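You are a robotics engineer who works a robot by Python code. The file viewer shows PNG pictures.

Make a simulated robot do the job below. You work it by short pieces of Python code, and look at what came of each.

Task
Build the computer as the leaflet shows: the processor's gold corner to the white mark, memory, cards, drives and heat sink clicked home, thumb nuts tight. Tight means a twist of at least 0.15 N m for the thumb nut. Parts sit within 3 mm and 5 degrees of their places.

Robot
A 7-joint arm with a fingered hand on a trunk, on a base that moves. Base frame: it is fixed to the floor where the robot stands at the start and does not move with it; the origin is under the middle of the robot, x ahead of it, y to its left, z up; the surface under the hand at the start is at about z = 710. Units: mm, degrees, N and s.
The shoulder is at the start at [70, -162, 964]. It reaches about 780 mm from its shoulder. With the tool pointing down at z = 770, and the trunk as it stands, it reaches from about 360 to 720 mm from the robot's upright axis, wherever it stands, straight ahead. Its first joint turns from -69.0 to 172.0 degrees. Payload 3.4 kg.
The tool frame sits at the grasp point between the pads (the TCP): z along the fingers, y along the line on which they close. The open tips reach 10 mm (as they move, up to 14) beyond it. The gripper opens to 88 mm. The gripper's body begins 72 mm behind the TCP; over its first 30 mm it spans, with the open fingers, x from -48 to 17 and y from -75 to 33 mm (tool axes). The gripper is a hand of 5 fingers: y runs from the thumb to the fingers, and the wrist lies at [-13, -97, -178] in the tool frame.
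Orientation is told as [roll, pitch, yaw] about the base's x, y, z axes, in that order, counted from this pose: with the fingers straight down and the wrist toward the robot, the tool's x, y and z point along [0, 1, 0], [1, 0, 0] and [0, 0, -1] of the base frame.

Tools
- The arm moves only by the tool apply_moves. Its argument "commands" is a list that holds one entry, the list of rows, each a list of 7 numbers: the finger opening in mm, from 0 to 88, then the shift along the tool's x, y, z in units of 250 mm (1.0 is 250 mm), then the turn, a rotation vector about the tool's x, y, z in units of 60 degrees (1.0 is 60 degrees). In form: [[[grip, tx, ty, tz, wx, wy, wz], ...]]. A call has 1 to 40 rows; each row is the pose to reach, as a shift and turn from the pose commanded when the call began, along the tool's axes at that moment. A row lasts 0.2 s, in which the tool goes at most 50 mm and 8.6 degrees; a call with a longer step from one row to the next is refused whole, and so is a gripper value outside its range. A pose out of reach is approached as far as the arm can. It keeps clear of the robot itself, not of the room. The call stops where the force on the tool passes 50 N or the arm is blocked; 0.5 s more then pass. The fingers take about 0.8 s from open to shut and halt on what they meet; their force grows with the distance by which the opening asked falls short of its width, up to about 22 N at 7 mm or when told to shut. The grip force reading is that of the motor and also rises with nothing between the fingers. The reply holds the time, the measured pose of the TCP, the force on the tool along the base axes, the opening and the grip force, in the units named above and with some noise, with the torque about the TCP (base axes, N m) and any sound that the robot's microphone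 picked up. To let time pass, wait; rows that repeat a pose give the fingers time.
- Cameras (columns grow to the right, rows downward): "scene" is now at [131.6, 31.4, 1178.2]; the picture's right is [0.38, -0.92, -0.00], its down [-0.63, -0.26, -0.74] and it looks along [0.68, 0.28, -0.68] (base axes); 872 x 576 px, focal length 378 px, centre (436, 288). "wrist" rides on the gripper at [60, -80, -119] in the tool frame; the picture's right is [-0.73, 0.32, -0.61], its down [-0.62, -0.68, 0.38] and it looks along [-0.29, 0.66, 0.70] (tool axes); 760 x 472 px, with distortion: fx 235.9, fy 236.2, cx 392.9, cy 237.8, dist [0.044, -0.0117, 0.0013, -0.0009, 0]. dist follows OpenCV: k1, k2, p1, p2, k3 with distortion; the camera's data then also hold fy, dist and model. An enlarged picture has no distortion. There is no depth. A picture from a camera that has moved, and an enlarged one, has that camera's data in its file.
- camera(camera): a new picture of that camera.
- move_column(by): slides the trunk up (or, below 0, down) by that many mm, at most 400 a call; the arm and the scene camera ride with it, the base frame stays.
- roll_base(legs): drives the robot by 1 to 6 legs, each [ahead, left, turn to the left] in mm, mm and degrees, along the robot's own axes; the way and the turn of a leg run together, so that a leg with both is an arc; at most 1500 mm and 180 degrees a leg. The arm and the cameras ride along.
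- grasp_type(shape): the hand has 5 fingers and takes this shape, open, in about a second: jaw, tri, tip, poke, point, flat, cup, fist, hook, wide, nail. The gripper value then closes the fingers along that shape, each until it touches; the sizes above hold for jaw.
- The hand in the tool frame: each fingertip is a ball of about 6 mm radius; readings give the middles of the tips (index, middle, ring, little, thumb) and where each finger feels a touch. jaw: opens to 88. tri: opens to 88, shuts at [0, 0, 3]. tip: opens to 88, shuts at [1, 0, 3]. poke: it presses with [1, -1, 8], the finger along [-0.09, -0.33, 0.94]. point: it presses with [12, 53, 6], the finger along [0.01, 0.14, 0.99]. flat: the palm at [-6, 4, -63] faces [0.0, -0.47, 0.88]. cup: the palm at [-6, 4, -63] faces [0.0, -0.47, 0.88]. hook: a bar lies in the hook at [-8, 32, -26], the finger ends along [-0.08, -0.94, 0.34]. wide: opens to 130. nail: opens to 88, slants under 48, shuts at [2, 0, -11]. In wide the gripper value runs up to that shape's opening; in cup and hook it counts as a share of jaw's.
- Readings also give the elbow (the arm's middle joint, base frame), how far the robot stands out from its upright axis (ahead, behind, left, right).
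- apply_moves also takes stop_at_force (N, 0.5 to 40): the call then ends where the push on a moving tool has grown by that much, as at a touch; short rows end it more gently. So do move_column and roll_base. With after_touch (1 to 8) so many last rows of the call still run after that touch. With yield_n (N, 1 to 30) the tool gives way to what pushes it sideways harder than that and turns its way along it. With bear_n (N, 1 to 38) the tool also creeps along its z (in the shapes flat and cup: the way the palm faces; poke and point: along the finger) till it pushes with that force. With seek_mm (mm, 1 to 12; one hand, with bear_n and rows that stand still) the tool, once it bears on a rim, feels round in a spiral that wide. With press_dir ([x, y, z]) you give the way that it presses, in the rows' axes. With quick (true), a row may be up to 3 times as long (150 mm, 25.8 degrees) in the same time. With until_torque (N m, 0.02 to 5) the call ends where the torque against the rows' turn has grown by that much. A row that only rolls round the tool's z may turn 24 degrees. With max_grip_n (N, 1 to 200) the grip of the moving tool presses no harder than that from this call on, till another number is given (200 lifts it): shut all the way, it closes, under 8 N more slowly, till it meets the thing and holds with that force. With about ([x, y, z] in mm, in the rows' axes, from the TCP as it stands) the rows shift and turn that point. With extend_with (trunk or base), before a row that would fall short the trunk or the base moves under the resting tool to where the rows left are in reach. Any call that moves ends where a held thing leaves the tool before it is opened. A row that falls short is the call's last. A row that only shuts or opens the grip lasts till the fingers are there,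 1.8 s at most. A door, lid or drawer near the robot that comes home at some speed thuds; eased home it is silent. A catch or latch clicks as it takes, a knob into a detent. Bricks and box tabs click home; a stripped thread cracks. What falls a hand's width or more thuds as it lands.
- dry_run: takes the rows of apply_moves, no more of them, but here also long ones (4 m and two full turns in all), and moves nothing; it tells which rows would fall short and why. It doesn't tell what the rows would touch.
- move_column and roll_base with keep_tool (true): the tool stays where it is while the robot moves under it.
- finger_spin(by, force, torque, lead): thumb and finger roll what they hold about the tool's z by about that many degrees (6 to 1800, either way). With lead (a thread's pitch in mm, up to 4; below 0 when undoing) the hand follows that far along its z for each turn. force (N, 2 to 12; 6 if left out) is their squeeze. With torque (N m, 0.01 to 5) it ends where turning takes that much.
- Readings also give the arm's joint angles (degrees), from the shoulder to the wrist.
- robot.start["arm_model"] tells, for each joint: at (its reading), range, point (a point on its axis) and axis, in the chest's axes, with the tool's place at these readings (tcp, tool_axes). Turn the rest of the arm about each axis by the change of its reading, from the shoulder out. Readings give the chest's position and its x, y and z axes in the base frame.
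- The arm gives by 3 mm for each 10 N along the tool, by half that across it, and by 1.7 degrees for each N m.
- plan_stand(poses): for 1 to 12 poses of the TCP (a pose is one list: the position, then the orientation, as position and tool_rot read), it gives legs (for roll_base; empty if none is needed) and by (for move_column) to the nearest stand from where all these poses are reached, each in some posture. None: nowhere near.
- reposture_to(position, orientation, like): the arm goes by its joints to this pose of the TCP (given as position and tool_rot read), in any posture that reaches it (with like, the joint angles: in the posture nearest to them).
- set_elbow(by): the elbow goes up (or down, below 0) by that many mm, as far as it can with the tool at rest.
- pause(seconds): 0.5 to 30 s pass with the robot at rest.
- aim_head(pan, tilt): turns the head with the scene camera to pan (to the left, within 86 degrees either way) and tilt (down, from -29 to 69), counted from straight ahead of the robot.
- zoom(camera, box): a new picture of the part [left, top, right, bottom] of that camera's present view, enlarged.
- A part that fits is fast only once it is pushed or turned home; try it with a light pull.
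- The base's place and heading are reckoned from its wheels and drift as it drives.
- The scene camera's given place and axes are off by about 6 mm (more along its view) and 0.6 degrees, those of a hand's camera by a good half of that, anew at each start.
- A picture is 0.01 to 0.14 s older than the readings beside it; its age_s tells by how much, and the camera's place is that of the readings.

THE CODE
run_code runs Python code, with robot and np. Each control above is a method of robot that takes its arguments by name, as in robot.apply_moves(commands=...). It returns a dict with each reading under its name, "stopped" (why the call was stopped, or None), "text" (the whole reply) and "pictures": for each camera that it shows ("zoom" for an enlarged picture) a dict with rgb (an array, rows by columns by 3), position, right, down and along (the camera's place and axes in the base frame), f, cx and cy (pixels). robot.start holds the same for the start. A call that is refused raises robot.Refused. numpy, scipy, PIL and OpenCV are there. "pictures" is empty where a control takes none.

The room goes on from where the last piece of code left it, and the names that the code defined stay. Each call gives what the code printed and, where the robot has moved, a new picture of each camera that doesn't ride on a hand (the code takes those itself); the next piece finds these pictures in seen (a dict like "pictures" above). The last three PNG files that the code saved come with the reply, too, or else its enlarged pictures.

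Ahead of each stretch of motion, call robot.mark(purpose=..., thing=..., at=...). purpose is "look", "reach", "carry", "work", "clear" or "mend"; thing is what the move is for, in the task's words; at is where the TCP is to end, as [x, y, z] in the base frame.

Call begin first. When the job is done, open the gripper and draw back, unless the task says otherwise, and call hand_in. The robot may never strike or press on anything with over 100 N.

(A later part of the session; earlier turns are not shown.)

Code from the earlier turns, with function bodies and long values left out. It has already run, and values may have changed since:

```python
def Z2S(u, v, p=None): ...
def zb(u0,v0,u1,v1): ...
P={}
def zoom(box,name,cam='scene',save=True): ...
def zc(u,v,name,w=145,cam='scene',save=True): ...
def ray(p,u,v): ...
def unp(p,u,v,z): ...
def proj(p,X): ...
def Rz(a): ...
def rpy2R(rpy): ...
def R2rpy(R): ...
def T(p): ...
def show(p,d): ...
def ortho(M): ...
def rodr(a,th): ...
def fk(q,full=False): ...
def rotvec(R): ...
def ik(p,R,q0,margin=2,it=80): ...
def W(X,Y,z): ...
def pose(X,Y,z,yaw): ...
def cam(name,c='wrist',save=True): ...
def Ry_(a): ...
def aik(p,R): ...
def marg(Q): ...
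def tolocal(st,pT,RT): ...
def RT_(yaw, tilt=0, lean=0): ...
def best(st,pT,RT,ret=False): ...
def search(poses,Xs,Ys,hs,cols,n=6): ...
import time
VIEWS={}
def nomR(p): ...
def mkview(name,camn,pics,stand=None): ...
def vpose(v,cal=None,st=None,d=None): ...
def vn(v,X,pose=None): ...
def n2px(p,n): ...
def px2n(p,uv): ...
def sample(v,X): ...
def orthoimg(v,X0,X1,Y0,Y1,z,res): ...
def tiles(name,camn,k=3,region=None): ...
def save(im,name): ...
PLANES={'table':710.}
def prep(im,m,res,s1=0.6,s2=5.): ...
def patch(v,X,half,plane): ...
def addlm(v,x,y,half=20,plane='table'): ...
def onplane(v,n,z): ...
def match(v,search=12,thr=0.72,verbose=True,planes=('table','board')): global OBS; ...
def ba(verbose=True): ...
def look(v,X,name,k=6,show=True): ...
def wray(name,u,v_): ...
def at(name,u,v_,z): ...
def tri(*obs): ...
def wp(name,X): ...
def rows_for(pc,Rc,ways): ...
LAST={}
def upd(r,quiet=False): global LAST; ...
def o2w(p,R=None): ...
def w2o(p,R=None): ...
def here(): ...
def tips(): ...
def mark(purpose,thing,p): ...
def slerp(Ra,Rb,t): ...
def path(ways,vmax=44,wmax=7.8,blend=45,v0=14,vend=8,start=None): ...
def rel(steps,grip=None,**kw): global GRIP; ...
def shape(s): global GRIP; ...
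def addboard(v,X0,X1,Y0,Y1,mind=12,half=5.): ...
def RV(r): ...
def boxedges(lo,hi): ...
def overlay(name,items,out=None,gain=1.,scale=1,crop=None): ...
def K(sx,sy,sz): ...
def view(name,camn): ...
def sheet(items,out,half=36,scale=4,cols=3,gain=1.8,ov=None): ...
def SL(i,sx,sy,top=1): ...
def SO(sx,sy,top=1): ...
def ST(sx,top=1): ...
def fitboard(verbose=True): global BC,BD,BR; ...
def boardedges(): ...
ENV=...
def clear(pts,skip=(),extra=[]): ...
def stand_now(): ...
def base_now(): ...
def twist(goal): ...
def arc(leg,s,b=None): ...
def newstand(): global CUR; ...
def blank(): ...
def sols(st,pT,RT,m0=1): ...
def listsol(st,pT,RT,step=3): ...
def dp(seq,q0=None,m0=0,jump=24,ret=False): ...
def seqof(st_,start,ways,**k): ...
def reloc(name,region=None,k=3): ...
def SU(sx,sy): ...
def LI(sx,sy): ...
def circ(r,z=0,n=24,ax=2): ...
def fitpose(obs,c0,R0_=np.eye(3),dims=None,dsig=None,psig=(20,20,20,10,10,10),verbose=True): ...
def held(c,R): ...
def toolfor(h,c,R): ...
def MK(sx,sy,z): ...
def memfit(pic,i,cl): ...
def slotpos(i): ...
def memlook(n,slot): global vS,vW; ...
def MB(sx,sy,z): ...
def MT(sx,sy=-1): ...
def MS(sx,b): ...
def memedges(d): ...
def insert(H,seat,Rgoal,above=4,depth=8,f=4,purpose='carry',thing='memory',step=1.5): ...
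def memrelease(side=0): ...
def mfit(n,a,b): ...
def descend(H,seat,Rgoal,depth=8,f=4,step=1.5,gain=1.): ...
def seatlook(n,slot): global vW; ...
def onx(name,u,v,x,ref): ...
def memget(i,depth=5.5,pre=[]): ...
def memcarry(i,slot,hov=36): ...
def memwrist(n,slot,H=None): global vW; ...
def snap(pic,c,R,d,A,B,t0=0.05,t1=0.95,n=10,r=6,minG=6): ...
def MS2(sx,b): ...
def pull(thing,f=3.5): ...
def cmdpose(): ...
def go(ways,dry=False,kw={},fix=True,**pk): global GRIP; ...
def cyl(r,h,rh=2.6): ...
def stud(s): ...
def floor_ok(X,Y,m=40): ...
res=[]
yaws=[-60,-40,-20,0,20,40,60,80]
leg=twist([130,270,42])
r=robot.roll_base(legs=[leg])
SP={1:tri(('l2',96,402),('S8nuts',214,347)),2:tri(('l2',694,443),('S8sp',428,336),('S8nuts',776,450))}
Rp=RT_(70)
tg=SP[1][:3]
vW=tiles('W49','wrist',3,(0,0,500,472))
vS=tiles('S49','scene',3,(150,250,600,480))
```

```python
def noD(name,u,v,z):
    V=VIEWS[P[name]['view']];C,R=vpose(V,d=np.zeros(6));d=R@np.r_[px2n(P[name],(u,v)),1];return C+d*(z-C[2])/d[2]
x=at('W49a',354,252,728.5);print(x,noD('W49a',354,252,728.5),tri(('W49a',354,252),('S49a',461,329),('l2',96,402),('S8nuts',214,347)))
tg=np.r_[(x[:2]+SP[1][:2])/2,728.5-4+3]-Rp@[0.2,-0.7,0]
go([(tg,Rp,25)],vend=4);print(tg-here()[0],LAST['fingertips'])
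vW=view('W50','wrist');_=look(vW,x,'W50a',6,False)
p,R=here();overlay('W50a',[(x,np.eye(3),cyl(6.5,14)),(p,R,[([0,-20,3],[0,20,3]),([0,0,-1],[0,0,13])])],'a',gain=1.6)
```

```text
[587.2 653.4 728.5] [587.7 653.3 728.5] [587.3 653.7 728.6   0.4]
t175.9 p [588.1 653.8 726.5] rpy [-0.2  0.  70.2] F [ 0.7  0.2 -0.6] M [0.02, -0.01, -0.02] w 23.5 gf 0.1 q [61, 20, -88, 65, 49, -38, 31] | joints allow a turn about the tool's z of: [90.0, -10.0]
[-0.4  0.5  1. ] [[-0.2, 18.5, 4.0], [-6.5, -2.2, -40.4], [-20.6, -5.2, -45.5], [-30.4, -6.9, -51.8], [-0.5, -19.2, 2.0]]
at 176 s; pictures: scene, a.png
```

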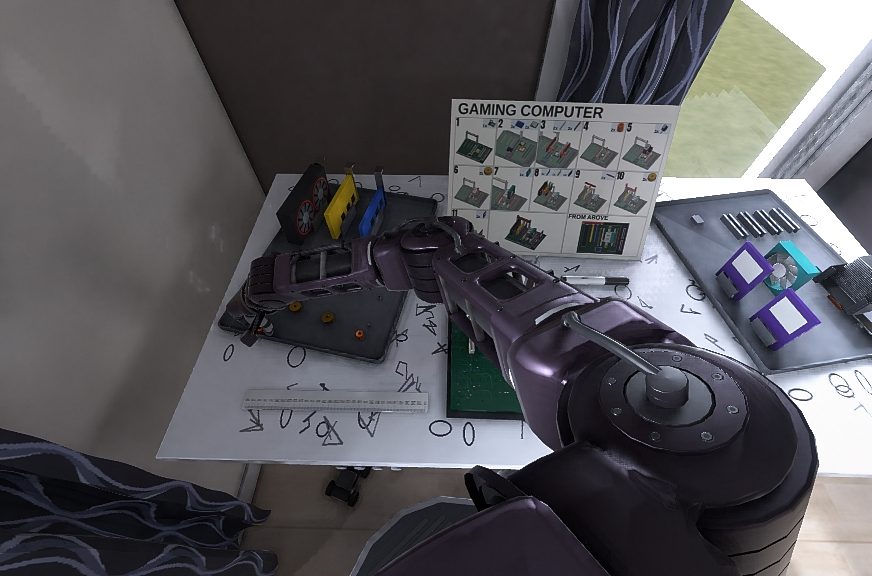

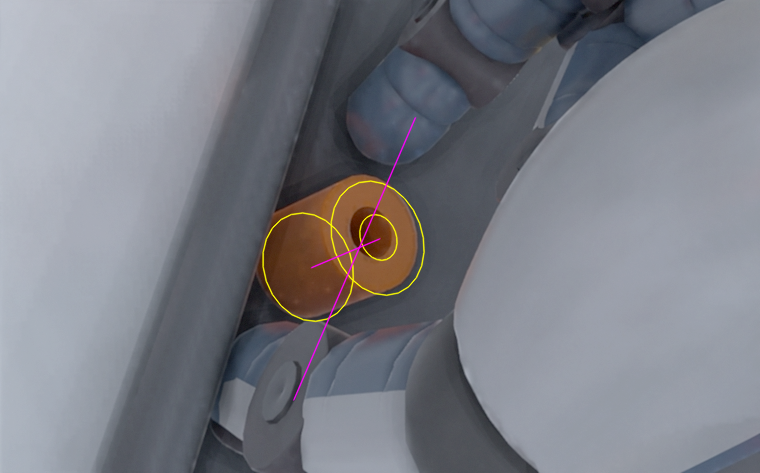

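```python
rel([[0.3,0,0]],grip=0,max_grip_n=4);print(LAST['fingertips'])
mark('carry','spacer',stud(1)+[0,0,0])
rel([[0,0,4],[0,0,12],[0,0,22]]);print(LAST['fingertips'])
vW=view('W51','wrist');vS=view('S51','scene');vS['d']=VIEWS['S49']['d'];p,R=here()
_=look(vW,p-[0,0,4],'W51a',7,False);_=look(vS,p-[0,0,4],'S51a',14,False)
overlay('W51a',[],'a',gain=1.6);overlay('S51a',[],'b',gain=1.6)
```

```text
t177.2 p [588.1 653.8 726.8] rpy [-0.2  0.  70.2] F [-0.8 -0.4  0.4] M [0.02, -0.01, 0.01] w 2.7 gf 4.7 q [61, 21, -88, 65, 49, -38, 31] | touch: [[0.5, 4.7, 4.3], -, -, -, [-0.2, -7.1, 3.1]] ; joints allow a turn about the tool's z of: [90.0, -10.0]
[[0.5, 8.5, 3.7], [-7.3, -3.3, -44.0], [-21.7, -5.8, -49.9], [-30.0, -7.1, -55.1], [0.6, -11.0, 3.3]]
t178.2 p [587.5 653.4 749.3] rpy [-0.2 -0.1 70.2] F [ 0.4 -0.4 -0.5] M [0.0, 0.04, 0.03] w 1.7 gf 3.8 q [63, 22, -87, 69, 49, -41, 32] | touch: [[-0.1, 4.6, 4.0], -, -, -, [-0.2, -6.5, 3.1]] ; joints allow a turn about the tool's z of: [90.0, -10.0]
[[0.5, 8.5, 3.7], [-6.8, -2.7, -46.8], [-21.1, -5.0, -52.2], [-31.2, -5.6, -56.9], [0.6, -11.0, 3.3]]
at 178 s; pictures: scene, a.png, b.png
```

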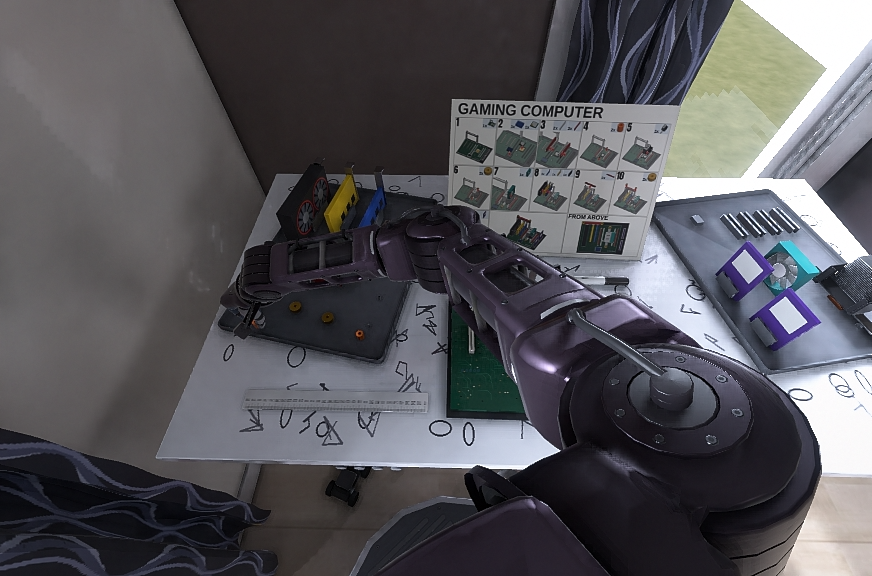

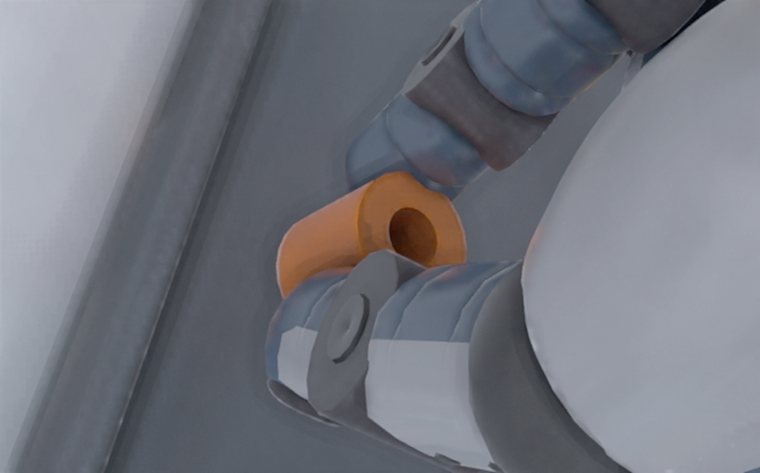

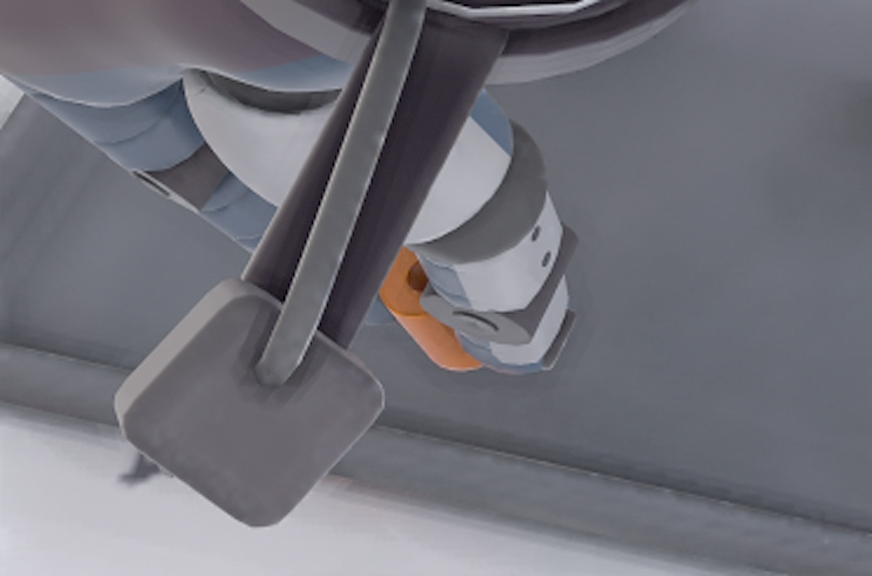

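```python
def ony(name,u,v,y):
    p,R=here();C,d=wray(name,u,v);c=(C-p)@R;e=d@R;return c+e*(y-c[1])/e[1]
print('top in tool',ony('W51a',413,235,-1.1))
def studs():
    global STN,STF
    STN=tri(('b1',333,439),('W5a',214,104),('W27a',39,397),('W28a',55,356),('W45c',57,212),('W25a',43,381),('s1b',391,443));STF=tri(('b1',419,43),('W15a',669,405),('W18a',734,420));print(STN,STF,stud(-1),stud(1))
studs()
sheet([('b1',STN[:3]),('W5a',STN[:3]),('W28a',STN[:3]),('b1',STF[:3]),('W15a',STF[:3]),('W18a',STF[:3])],'a',half=36,scale=4,gain=1.,ov=[(x[:3],np.eye(3),circ(1.5)+circ(2.5,-1.5)+circ(2.5,-8)) for x in (STN,STF)])
```

```text
top in tool [-0.4 -1.1 -1.6]
[493.9  88.4 754.8   0.3] [645.4  87.4 754.9   0.4] [493.8  88.3 755. ] [646.1  88.  755. ]
at 178 s; pictures: a.png
```

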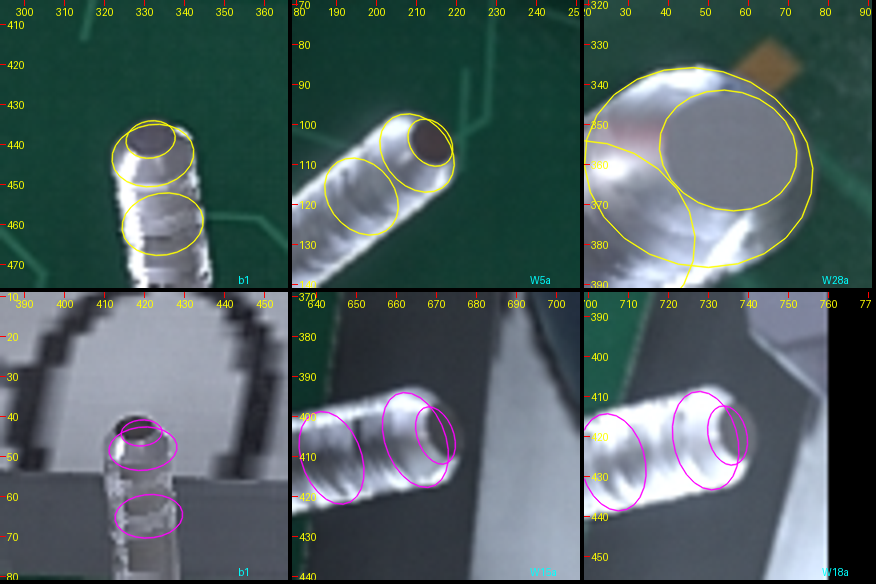

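```python
STF=np.array([645.9,87.7,754.9]);STN=STN[:3]
spb=np.array([-0.4,-1.1,12.4]);Rs=RT_(28);pt=STF+[0,0,5]-Rs@spb
p,R=here();ways=[(p+[-15,-20,50],R),([545,300,815],RT_(55)),([570,110,812],RT_(35)),(pt+[0,0,30],Rs),(pt,Rs)]
print(clear(path(ways)));mark('carry','spacer',pt-[0,0,30]);go(ways,vend=4);print(LAST['fingertips'],pt)
def wl(n,X,k=7,gain=1.5):
    global vW
    vW=tiles('W%d'%n,'wrist',3,(0,100,500,472));match(vW,search=4);_=ba(False);fitboard(False);print('d',np.round(vW['d'],2));look(vW,X,'W%da'%n,k,False)
wl(52,STF+[0,0,8]);p,R=here()
overlay('W52a',[(p+R@(spb-[0,0,14]),np.eye(3),cyl(6.5,14)),(STF,np.eye(3),circ(1.5)+circ(2.5,-1.5))],'a',gain=1.4);overlay('W52a',[],'b',gain=1.4)
```

```text
{'rail': (20, 8), 's3': (28, 12), 's2': (36, 11)}
t182.3 p [647.   87.9 772.4] rpy [ 0.   0.3 28.2] F [ 0.3  0.2 -0.4] M [-0.03, -0.02, -0.01] w 2.1 gf 4.4 q [58, 106, -113, 110, -3, -13, 98] | touch: [[1.1, 4.8, 3.5], -, -, -, [0.4, -6.4, 2.9]] ; joints allow a turn about the tool's z of: [90.0, -200.0]
[[0.1, 8.2, 3.4], [-6.8, -2.7, -46.8], [-21.1, -5.0, -52.2], [-31.2, -5.6, -56.9], [-1.2, -10.6, 3.8]] [646.7  88.6 772.3]
W52 matched 28 ('median', array([-0.3,  0.1]), 'sd', array([0.2, 0.5]))
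d [ 0.2 -0.3 -0.3 -0.1  0.1  0. ]
at 182 s; pictures: scene, a.png, b.png
```

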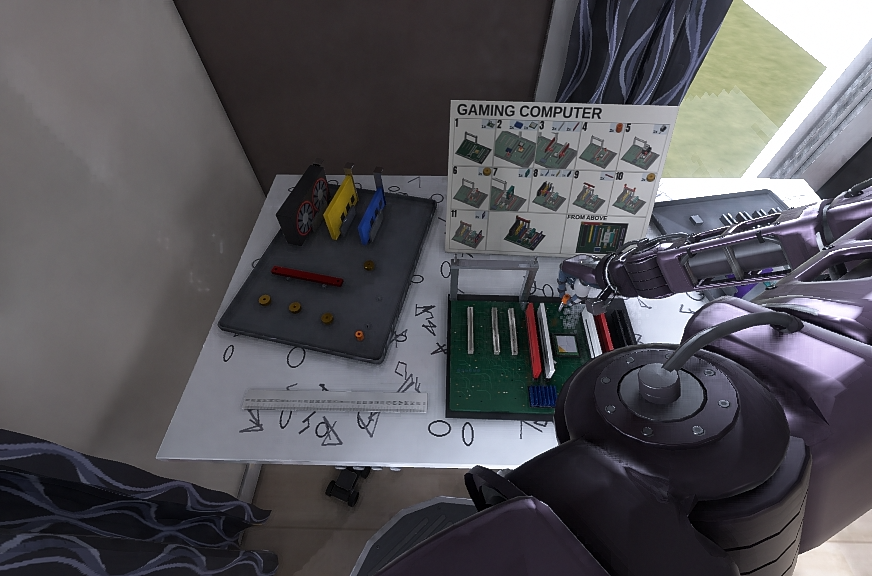

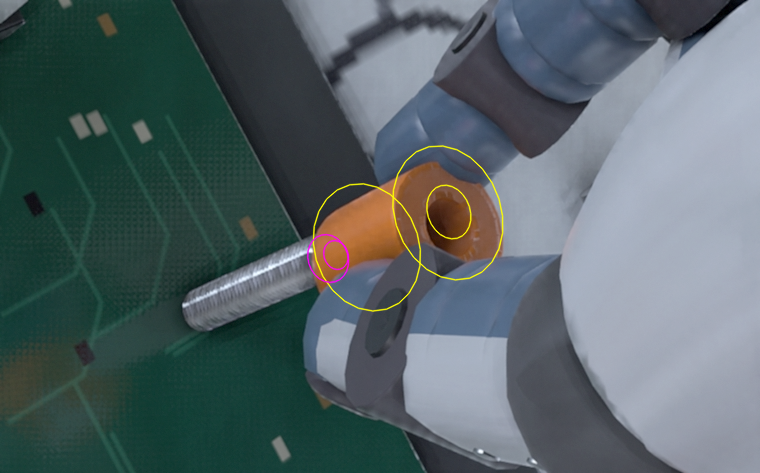

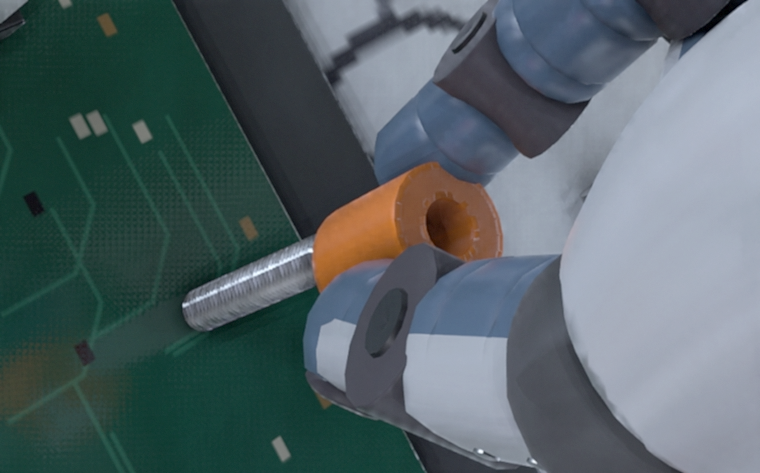

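```python
vS=tiles('S52','scene',4,(440,250,660,420));match(vS,search=4);_=ba(False);fitboard(False)
_=look(vS,STF+[0,0,8],'S52a',20,False)
overlay('S52a',[(p+R@(spb-[0,0,14]),np.eye(3),cyl(6.5,14)),(STF,np.eye(3),circ(1.5)+circ(2.5,-1.5))],'a',gain=1.4);overlay('S52a',[],'b',gain=1.4)
```

```text
S52 matched 61 ('median', array([-0.5,  0.2]), 'sd', array([0.1, 0.1]))
at 182 s; pictures: a.png, b.png
```

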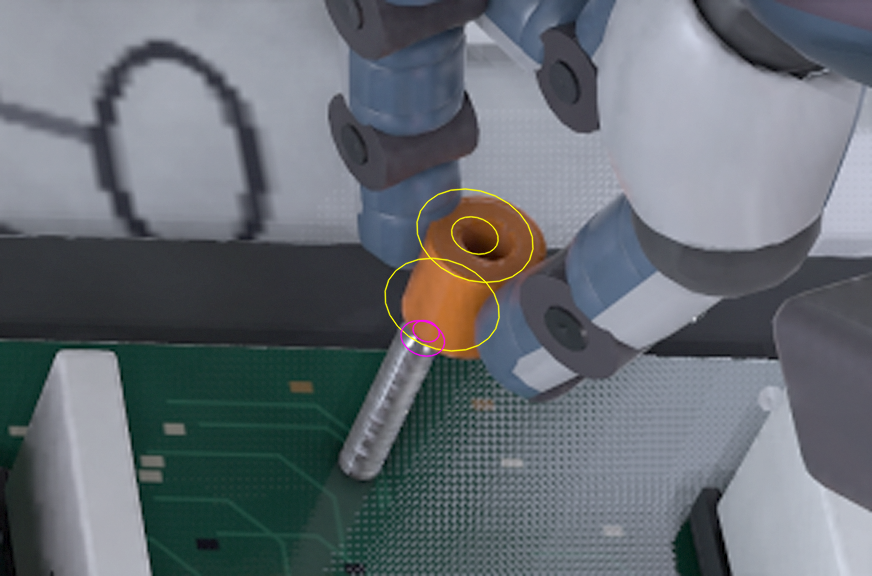

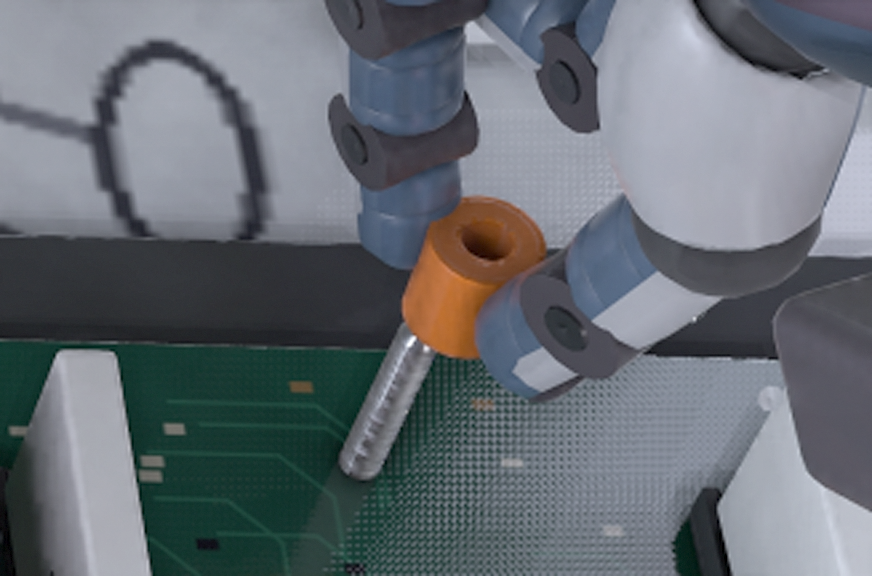

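```python
t_=tri(('W52a',450,223),('S52a',487,241));b_=tri(('W52a',368,258),('S52a',458,312));print(t_,b_,STF)
bot=np.r_[(t_[:2]+b_[:2])/2,t_[2]-14];e=STF-bot;print(e)
p,R=here();hb=R.T@(bot-p);print(hb)
r=rel([[e[0],e[1],0],[e[0],e[1],-1.5]]+[[e[0],e[1],-1.5-2.5*i] for i in range(1,14)],stop_at_force=2)
p,R=here();print('bottom - stud top',p+R@hb-STF,LAST['fingertips'])
vW=view('W53','wrist');vS=view('S53','scene');vS['d']=VIEWS['S52']['d']
_=look(vW,STF+[0,0,-5],'W53a',6,False);_=look(vS,STF+[0,0,-5],'S53a',16,False)
def pair(a,b,out='a',gain=1.4):
    A,B=[np.clip(255*(P[k]['rgb']/255.)**(1/gain),0,255).astype(np.uint8) for k in (a,b)]
    c=lambda I:I[I.shape[0]//2-200:I.shape[0]//2+200,I.shape[1]//2-220:I.shape[1]//2+220];save(np.hstack([c(A),c(B)]),out)
pair('W53a','S53a')
```

```text
[644.6  86.4 775.3   0. ] [643.4  86.5 762.8   0.1] [645.9  87.7 754.9]
[ 1.9  1.2 -6.4]
[ 0.  -3.3 11.1]
t186.1 p [647.6  89.4 738.2] rpy [ 0.1  0.2 27.6] F [-0.9 -0.1  1.2] M [-0.04, 0.0, 0.01] w 2.6 gf 3.8 q [73, 102, -130, 105, -14, -14, 108] | touch: [[0.7, 4.7, 4.4], -, -, -, [1.3, -7.0, 3.4]] ; joints allow a turn about the tool's z of: [140.0, -310.0]
bottom - stud top [ -1.4   0.2 -27.8] [[0.1, 8.2, 3.4], [-6.8, -2.7, -46.8], [-21.1, -5.0, -52.2], [-31.2, -5.6, -56.9], [0.9, -11.9, 3.4]]
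at 186 s; pictures: scene, a.png
```

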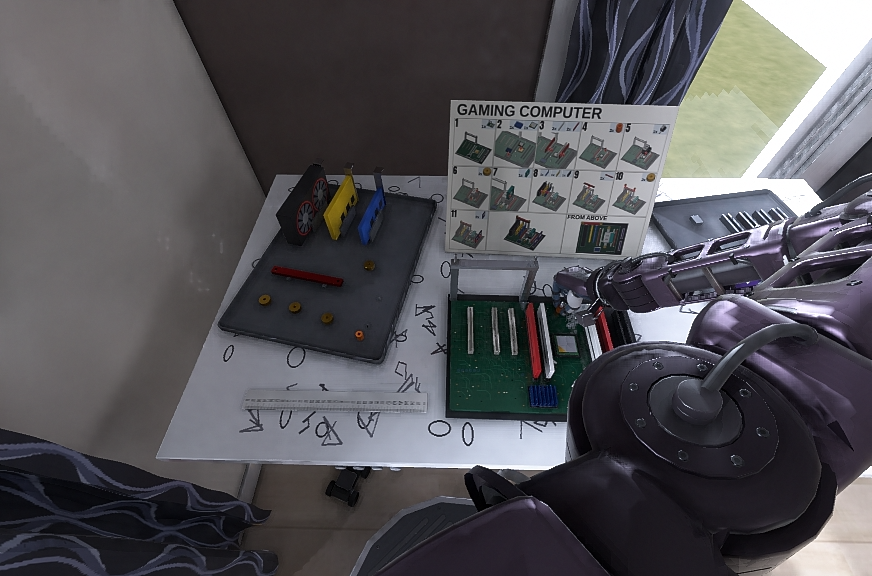

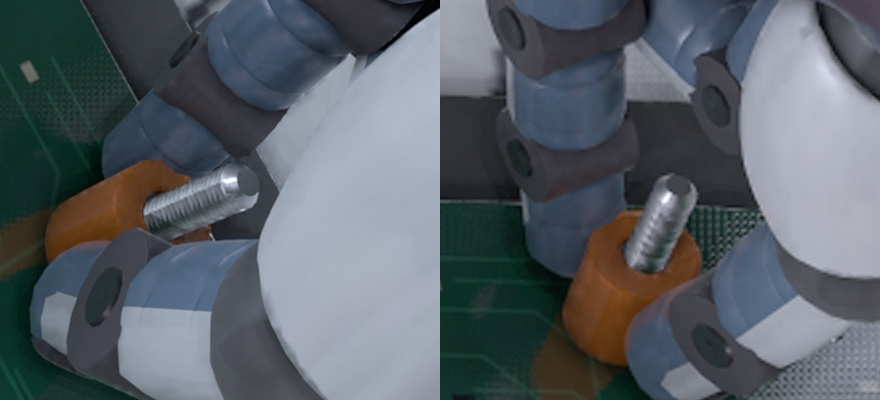

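```python
mark('clear','spacer',here()[0]+[0,0,60])
rel([[0,0,0]],grip=22)
p,R=here();x=SP[2][:3];Rp=RT_(70)
ways=[(p+[0,0,50],R,22),([565,115,812],RT_(35),24),([545,330,805],RT_(60),26),(x+[-5,-5,55],Rp,26),(x+[0,0,20],Rp,26)]
print(clear(path(ways)));mark('reach','spacer',x);go(ways)
def seeon(n,x,k=5):
    global vW,vS
    vW=tiles('W%d'%n,'wrist',3,(0,0,500,472));match(vW,search=4);_=ba(False);print('d',np.round(vW['d'],2));look(vW,x,'W%da'%n,k,False)
seeon(54,x);overlay('W54a',[(np.r_[x[:2],728.5],np.eye(3),cyl(6.5,14))],'a',gain=1.5)
```

```text
t187.4 p [647.8  90.8 737.2] rpy [ 0.1  0.2 27.6] F [-0.3  0.3 -0.4] M [-0.01, 0.0, 0.01] w 22.7 gf 0.1 q [73, 102, -130, 105, -14, -14, 108] | mean force: [-0.36, 0.17, 0.4] ; joints allow a turn about the tool's z of: [140.0, -310.0]
{'rail': (18, 8), 's3': (24, 12), 's2': (31, 11)}
t190.6 p [580.5 466.2 748.8] rpy [ 0.2  0.3 70.3] F [-0.  -0.1  0.3] M [-0.04, -0.02, 0.0] w 26.2 gf 0.1 q [56, 56, -89, 107, 36, -39, 44] | joints allow a turn about the tool's z of: [50.0, -20.0]
W54 matched 5 ('median', array([ 0.4, -2.4]), 'sd', array([0.6, 0.5]))
d [ 0.4 -0.6 -0.2  0.1  0.1  0.1]
at 191 s; pictures: scene, a.png
```

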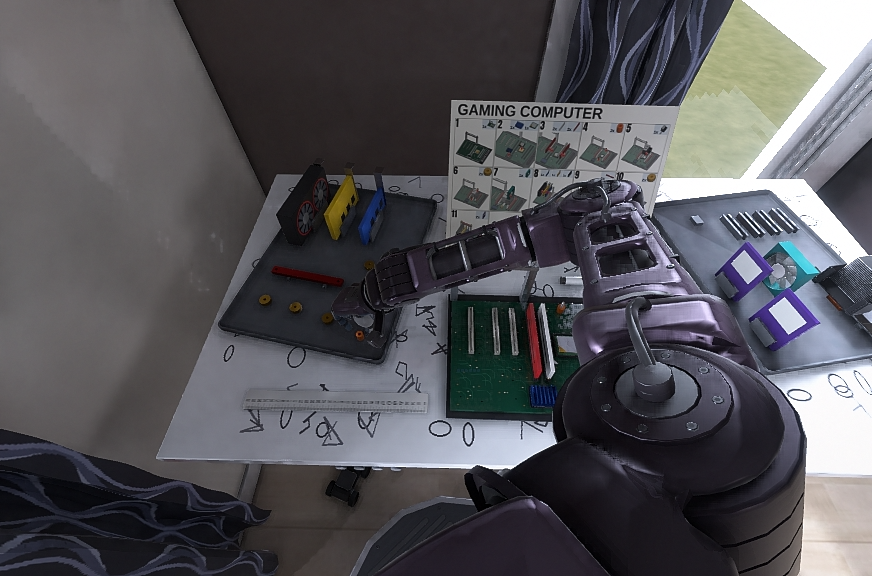

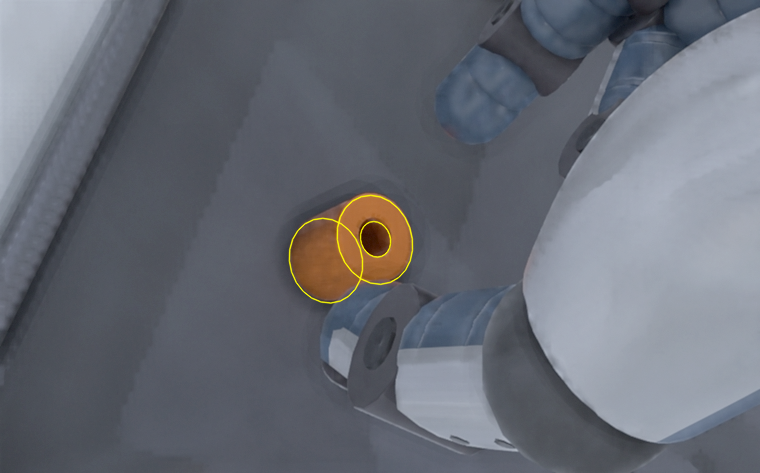

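```python
tg=np.r_[x[:2],727.3]-Rp@[0.3,-1,0]
go([(tg,Rp,24)],vend=4)
rel([[0,0,0]],grip=0,max_grip_n=4);print(LAST['fingertips'],LAST['touch'] if 'touch' in LAST else '')
assert LAST['finger_force']>2
zg=here()[0][2];spb=np.array([0,-2,14-(728.5-zg)]);Rs=RT_(75);pt=STN+[0,0,5]-Rs@spb
p,R=here();ways=[(p+[0,0,50],R),([520,280,815],RT_(73)),(pt+[0,10,40],Rs),(pt,Rs)]
print(clear(path(ways)));mark('carry','spacer',pt-[0,0,30]);go(ways,vend=4);print(LAST['fingertips'],pt)
wl(55,STN+[0,0,8]);p,R=here()
vS=tiles('S55','scene',4,(440,250,660,420));match(vS,search=4);_=ba(False);fitboard(False);_=look(vS,STN+[0,0,8],'S55a',16,False)
overlay('W55a',[(p+R@(spb-[0,0,14]),np.eye(3),cyl(6.5,14)),(STN,np.eye(3),circ(1.5)+circ(2.5,-1.5))],'a',gain=1.4);overlay('W55a',[],'b',gain=1.4)
```

```text
t191.4 p [582.8 467.2 727.6] rpy [ 0.  -0.3 69.8] F [-0.2  0.2  0.2] M [0.0, 0.01, 0.01] w 23.8 gf 0.1 q [52, 54, -88, 104, 32, -37, 45] | joints allow a turn about the tool's z of: [50.0, -20.0]
t192.5 p [582.8 467.2 727.7] rpy [ 0.  -0.3 69.8] F [ 0.2 -0.2  0.2] M [0.03, 0.01, 0.0] w 7.4 gf 4.3 q [52, 54, -88, 104, 32, -37, 45] | mean force: [0.16, -0.2, -0.02] ; touch: [[0.4, 2.9, 2.6], -, -, -, [-0.3, -9.0, 3.6]] ; joints allow a turn about the tool's z of: [50.0, -20.0]
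[[0.7, 7.8, 3.4], [-7.2, -3.1, -42.5], [-21.0, -6.1, -48.3], [-29.6, -6.7, -53.8], [0.1, -12.7, 3.2]] [[0.4, 2.9, 2.6], None, None, None, [-0.3, -9.0, 3.6]]
{'s2': (20, 11), 's3': (25, 12), 's1': (36, 11), 's4': (40, 12)}
t195.7 p [493.9  89.3 773.5] rpy [-0.3  0.  74.8] F [-0.1 -0.7  0.4] M [0.02, 0.0, -0.02] w 6.7 gf 3.9 q [55, 115, -124, 119, 18, 13, 28] | touch: [[1.2, 3.8, 4.2], -, -, -, [0.7, -8.3, 3.5]] ; joints allow a turn about the tool's z of: [70.0, -150.0]
[[0.7, 8.3, 3.9], [-6.9, -2.7, -46.0], [-20.5, -5.0, -52.0], [-30.6, -5.5, -57.0], [0.1, -12.7, 3.2]] [494.5  90.3 773. ]
W55 matched 41 ('median', array([-1.1, -2.1]), 'sd', array([0.5, 0.7]))
d [ 0.7 -0.7 -0.4 -0.   0.1  0. ]
S55 matched 59 ('median', array([-0.5,  0.4]), 'sd', array([0.1, 0.1]))
at 196 s; pictures: scene, a.png, b.png
```

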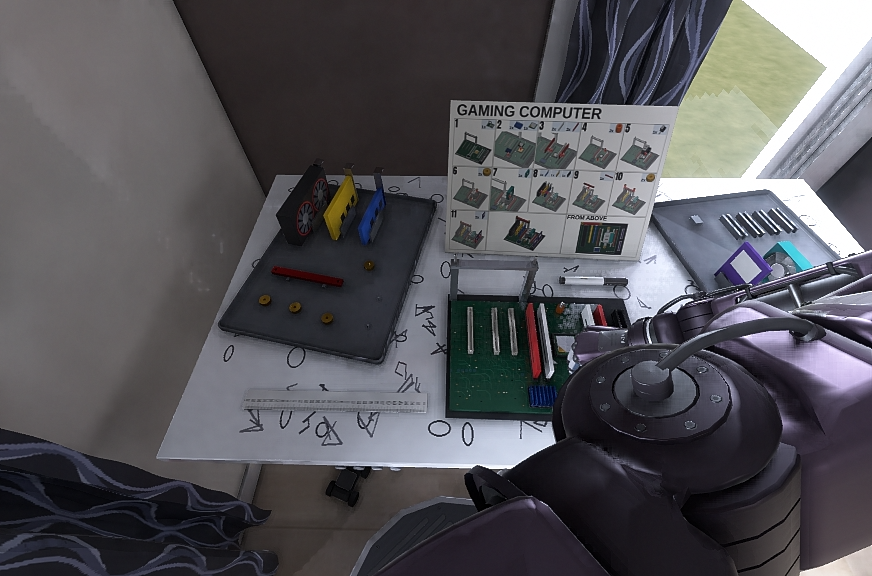

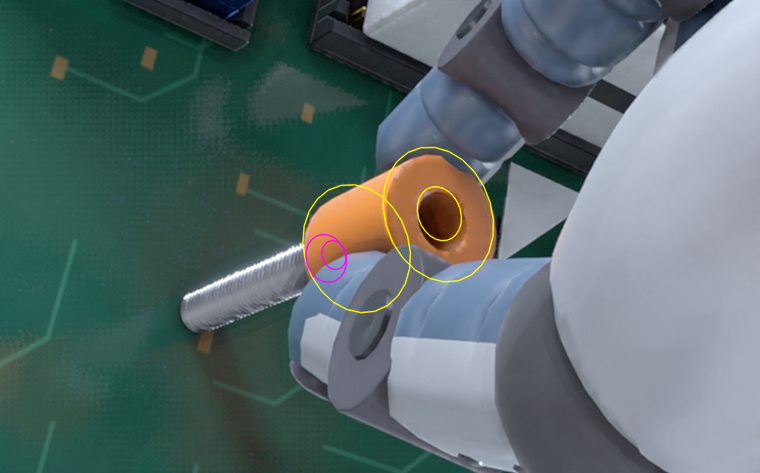

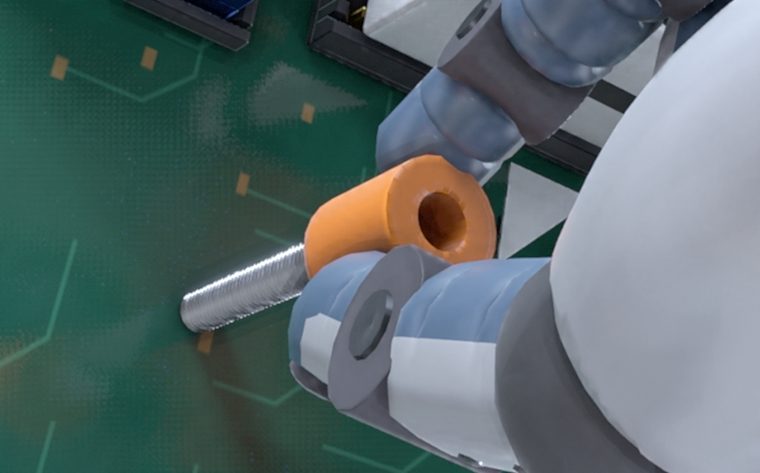

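```python
p,R=here();t_=at('W55a',442,220,p[2]+1.4);print(t_,R.T@(t_-p))
bot=t_-[0,0,14];e=STN-bot;print(e);hb=R.T@(bot-p)
r=rel([[e[0],e[1],0],[e[0],e[1],-1.5]]+[[e[0],e[1],-1.5-2.5*i] for i in range(1,14)],stop_at_force=2)
p,R=here();print('bottom - stud top',p+R@hb-STN,LAST['fingertips'])
vW=view('W56','wrist');_=look(vW,STN+[0,0,-5],'W56a',6)
```

```text
[493.4  86.8 774.9] [-0.2 -2.8 -1.4]
[ 0.6  1.6 -6.1]
t199.2 p [494.3  91.8 739.8] rpy [-0.3 -0.  74.8] F [ 0.   0.4 -0.6] M [0.02, 0.0, 0.0] w 6.7 gf 4.3 q [67, 111, -137, 114, 21, 12, 24] | touch: [[0.7, 4.8, 4.1], -, -, -, [1.0, -8.1, 3.1]] ; joints allow a turn about the tool's z of: [20.0, -160.0]
bottom - stud top [ -0.2   0.6 -27.6] [[0.7, 8.3, 3.9], [-6.9, -2.7, -46.0], [-20.5, -5.0, -52.0], [-30.6, -5.5, -57.0], [0.1, -12.7, 3.2]]
at 199 s; pictures: scene, W56a.png
```

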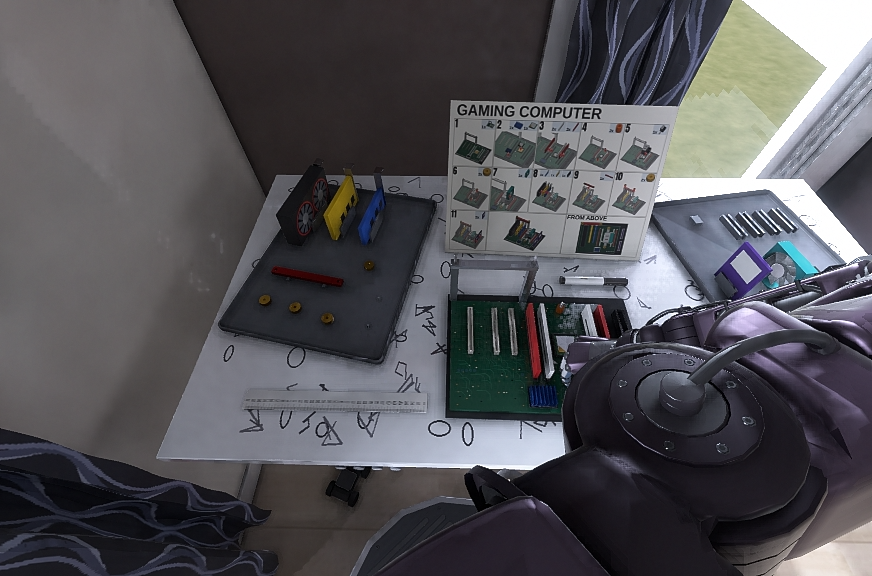

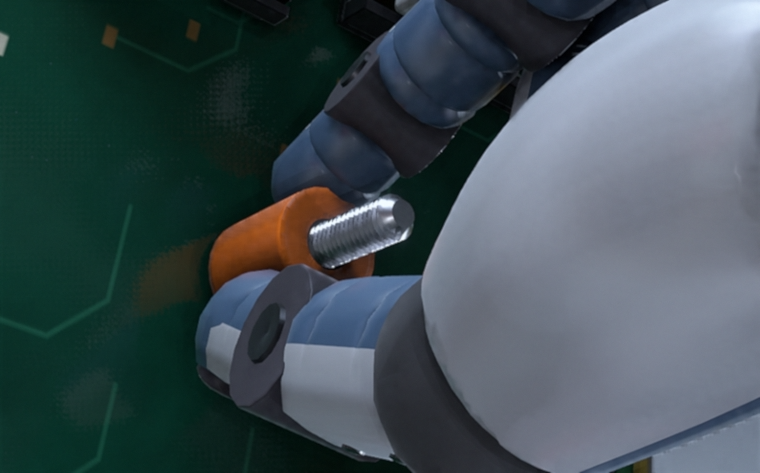

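```python
mark('clear','spacer',[520,200,880])
rel([[0,0,-0.5]],grip=22)
p,R=here()
go([(p+[0,0,50],R,22),([540,230,880],RT_(40),30)],vend=14)
for n,o in (('S8cool','a'),('S19cool','b'),('S19cool2','c')): overlay(n,[],o,gain=1.3)
```

```text
t200.4 p [494.5  91.7 739.7] rpy [-0.3 -0.  74.8] F [ 0.4 -0.   1.3] M [0.01, -0.01, -0.01] w 19.9 gf 0.0 q [67, 111, -137, 114, 21, 12, 24] | joints allow a turn about the tool's z of: [20.0, -160.0]
8 rows: would fall short: row 6, 7, 8 (row 6: joint 4 at its end (1 is at the shoulder); short by 10.0 mm and 2.0 degrees; the last pose is in reach with the trunk moved by 50.0 mm; with extend_with the robot looks for a place from which the rows are in reach)
Traceback (most recent call last):
  File "code120", line 5, in <module>
    go([(p+[0,0,50],R,22),([540,230,880],RT_(40),30)],vend=14)
    ~~^^^^^^^^^^^^^^^^^^^^^^^^^^^^^^^^^^^^^^^^^^^^^^^^^^^^^^^^
  File "code97", line 13, in go
    raise RuntimeError('out of reach')
RuntimeError: out of reach
at 200 s; pictures: scene
```

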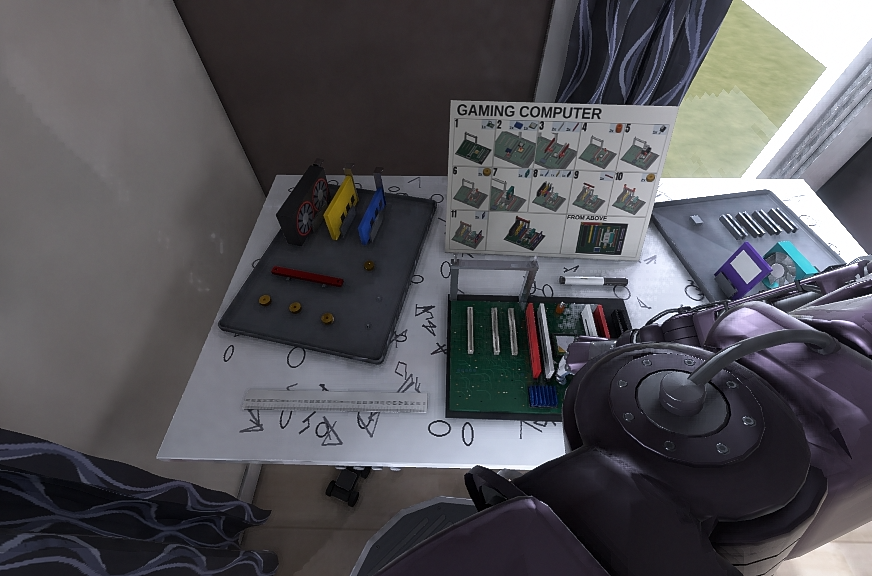

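```python
for n,o in (('S8cool','a'),('S19cool','b'),('S19cool2','c')): overlay(n,[],o,gain=1.3)
```

```text
at 200 s; pictures: a.png, b.png, c.png
```

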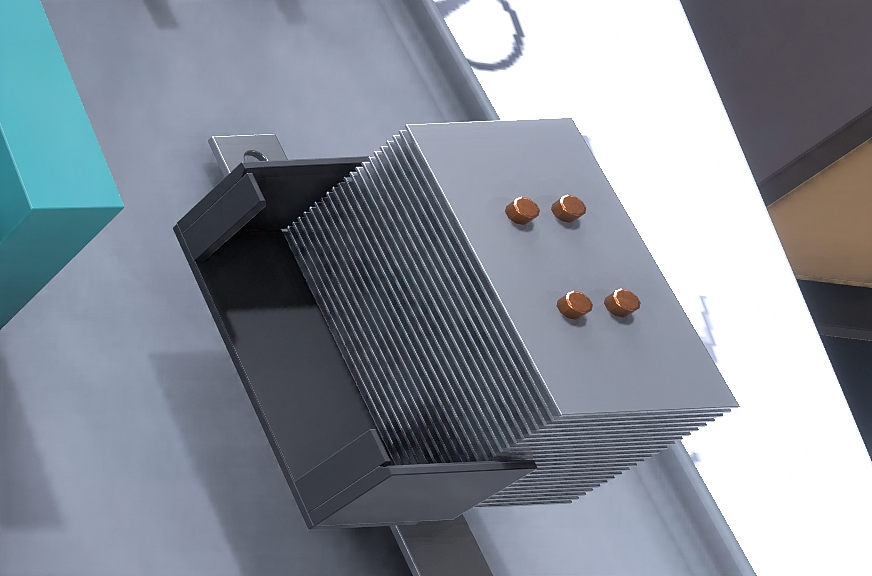

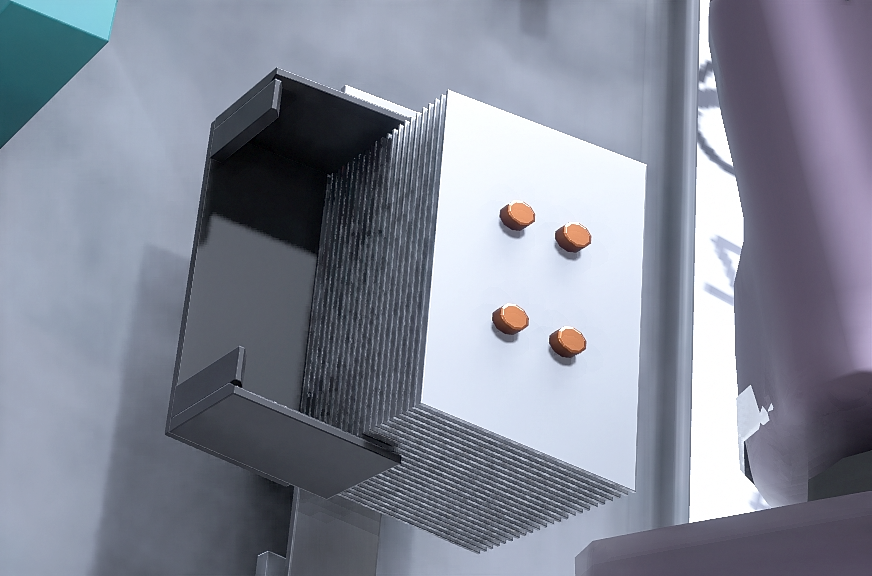

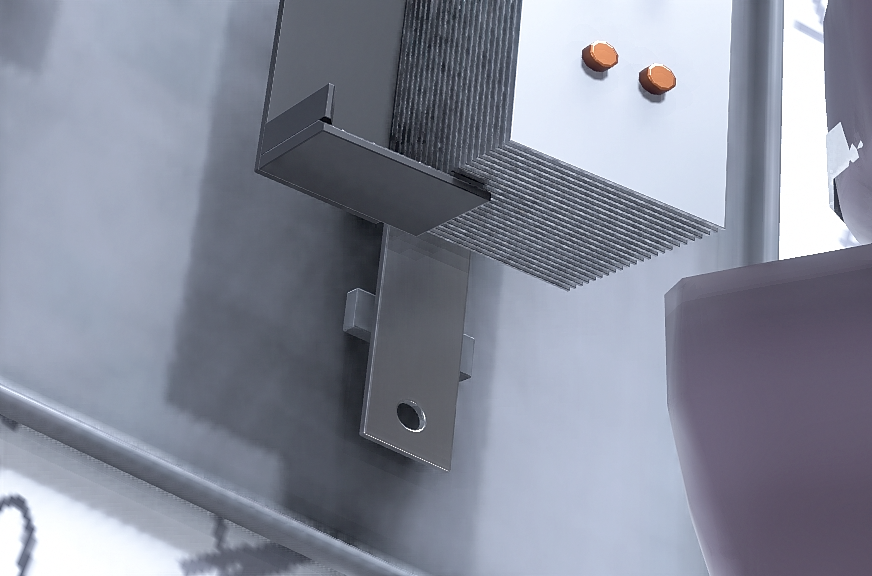

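```python
import inspect
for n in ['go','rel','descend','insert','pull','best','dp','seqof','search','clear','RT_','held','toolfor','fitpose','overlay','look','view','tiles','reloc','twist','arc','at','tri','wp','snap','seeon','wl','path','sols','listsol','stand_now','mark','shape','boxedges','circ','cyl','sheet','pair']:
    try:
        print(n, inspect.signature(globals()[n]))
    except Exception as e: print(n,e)
print(here())
print(cmdpose())
print(stand_now())
print(ENV)
```

```text
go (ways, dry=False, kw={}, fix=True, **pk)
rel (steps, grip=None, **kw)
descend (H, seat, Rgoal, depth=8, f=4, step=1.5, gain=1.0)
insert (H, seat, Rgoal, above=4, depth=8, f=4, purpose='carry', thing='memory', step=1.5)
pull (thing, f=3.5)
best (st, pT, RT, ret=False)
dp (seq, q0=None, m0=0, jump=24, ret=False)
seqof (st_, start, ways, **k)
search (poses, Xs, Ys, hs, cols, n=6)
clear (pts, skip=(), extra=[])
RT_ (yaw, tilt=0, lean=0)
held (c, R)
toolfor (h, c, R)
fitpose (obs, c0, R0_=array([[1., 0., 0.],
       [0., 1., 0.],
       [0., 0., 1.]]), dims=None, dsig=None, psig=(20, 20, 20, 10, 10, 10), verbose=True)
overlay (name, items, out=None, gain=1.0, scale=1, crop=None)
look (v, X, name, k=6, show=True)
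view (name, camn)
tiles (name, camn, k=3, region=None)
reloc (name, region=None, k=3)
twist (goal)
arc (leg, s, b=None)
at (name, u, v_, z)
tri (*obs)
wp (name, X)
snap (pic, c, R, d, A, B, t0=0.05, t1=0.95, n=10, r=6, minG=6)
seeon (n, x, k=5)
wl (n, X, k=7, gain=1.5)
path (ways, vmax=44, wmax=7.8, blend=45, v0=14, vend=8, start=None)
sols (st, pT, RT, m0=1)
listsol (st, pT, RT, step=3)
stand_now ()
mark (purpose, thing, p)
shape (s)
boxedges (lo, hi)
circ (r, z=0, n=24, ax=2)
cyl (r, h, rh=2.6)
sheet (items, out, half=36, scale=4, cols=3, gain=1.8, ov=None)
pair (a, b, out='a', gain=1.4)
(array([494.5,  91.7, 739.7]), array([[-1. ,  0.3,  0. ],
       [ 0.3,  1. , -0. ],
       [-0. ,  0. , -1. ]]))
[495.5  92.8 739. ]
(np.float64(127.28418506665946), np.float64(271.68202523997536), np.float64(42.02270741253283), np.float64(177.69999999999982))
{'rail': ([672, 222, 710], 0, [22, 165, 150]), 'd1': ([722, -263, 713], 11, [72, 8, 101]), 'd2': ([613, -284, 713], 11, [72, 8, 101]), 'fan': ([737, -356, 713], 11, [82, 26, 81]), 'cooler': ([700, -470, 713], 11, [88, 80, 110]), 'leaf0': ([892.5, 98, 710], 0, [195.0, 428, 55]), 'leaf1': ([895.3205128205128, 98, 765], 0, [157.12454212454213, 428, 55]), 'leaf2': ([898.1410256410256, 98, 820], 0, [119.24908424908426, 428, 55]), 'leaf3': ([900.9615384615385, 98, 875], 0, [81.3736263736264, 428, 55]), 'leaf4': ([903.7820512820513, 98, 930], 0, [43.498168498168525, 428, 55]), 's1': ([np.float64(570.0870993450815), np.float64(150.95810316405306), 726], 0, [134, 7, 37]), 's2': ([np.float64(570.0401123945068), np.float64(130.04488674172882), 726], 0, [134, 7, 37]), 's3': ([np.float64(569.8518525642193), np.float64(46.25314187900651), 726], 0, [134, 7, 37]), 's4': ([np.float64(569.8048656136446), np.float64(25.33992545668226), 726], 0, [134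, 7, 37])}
at 200 s; pictures: scene
```

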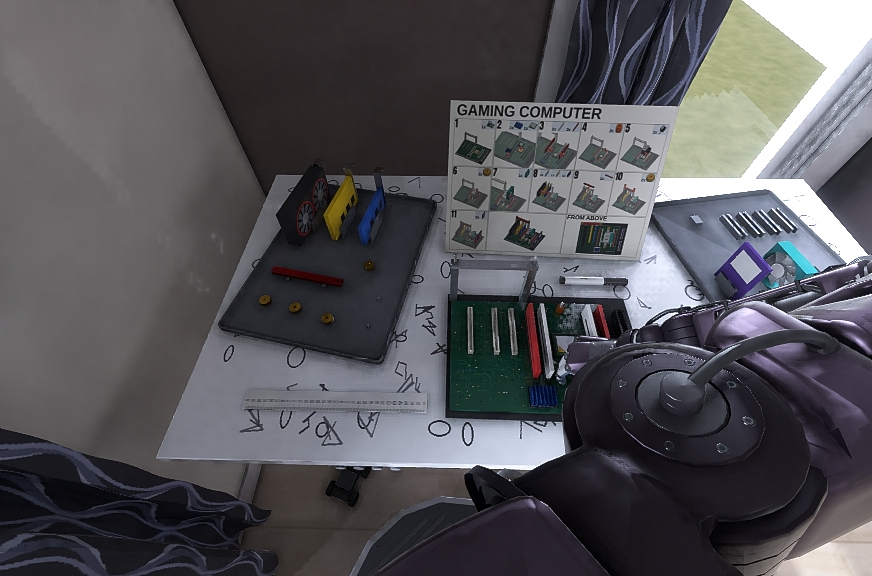

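View /workdir/runs/start0/S19cool.png

```text
The path /workdir/runs/start0/S19cool.png does not exist. Please provide a valid path.
```

```python
pair('S8cool','S19cool','a',1.6)
pair('S19cool2','r3','b',1.6)
pair('S8cool2','wcool','c',1.6)
```

```text
at 200 s; pictures: a.png, b.png, c.png
```

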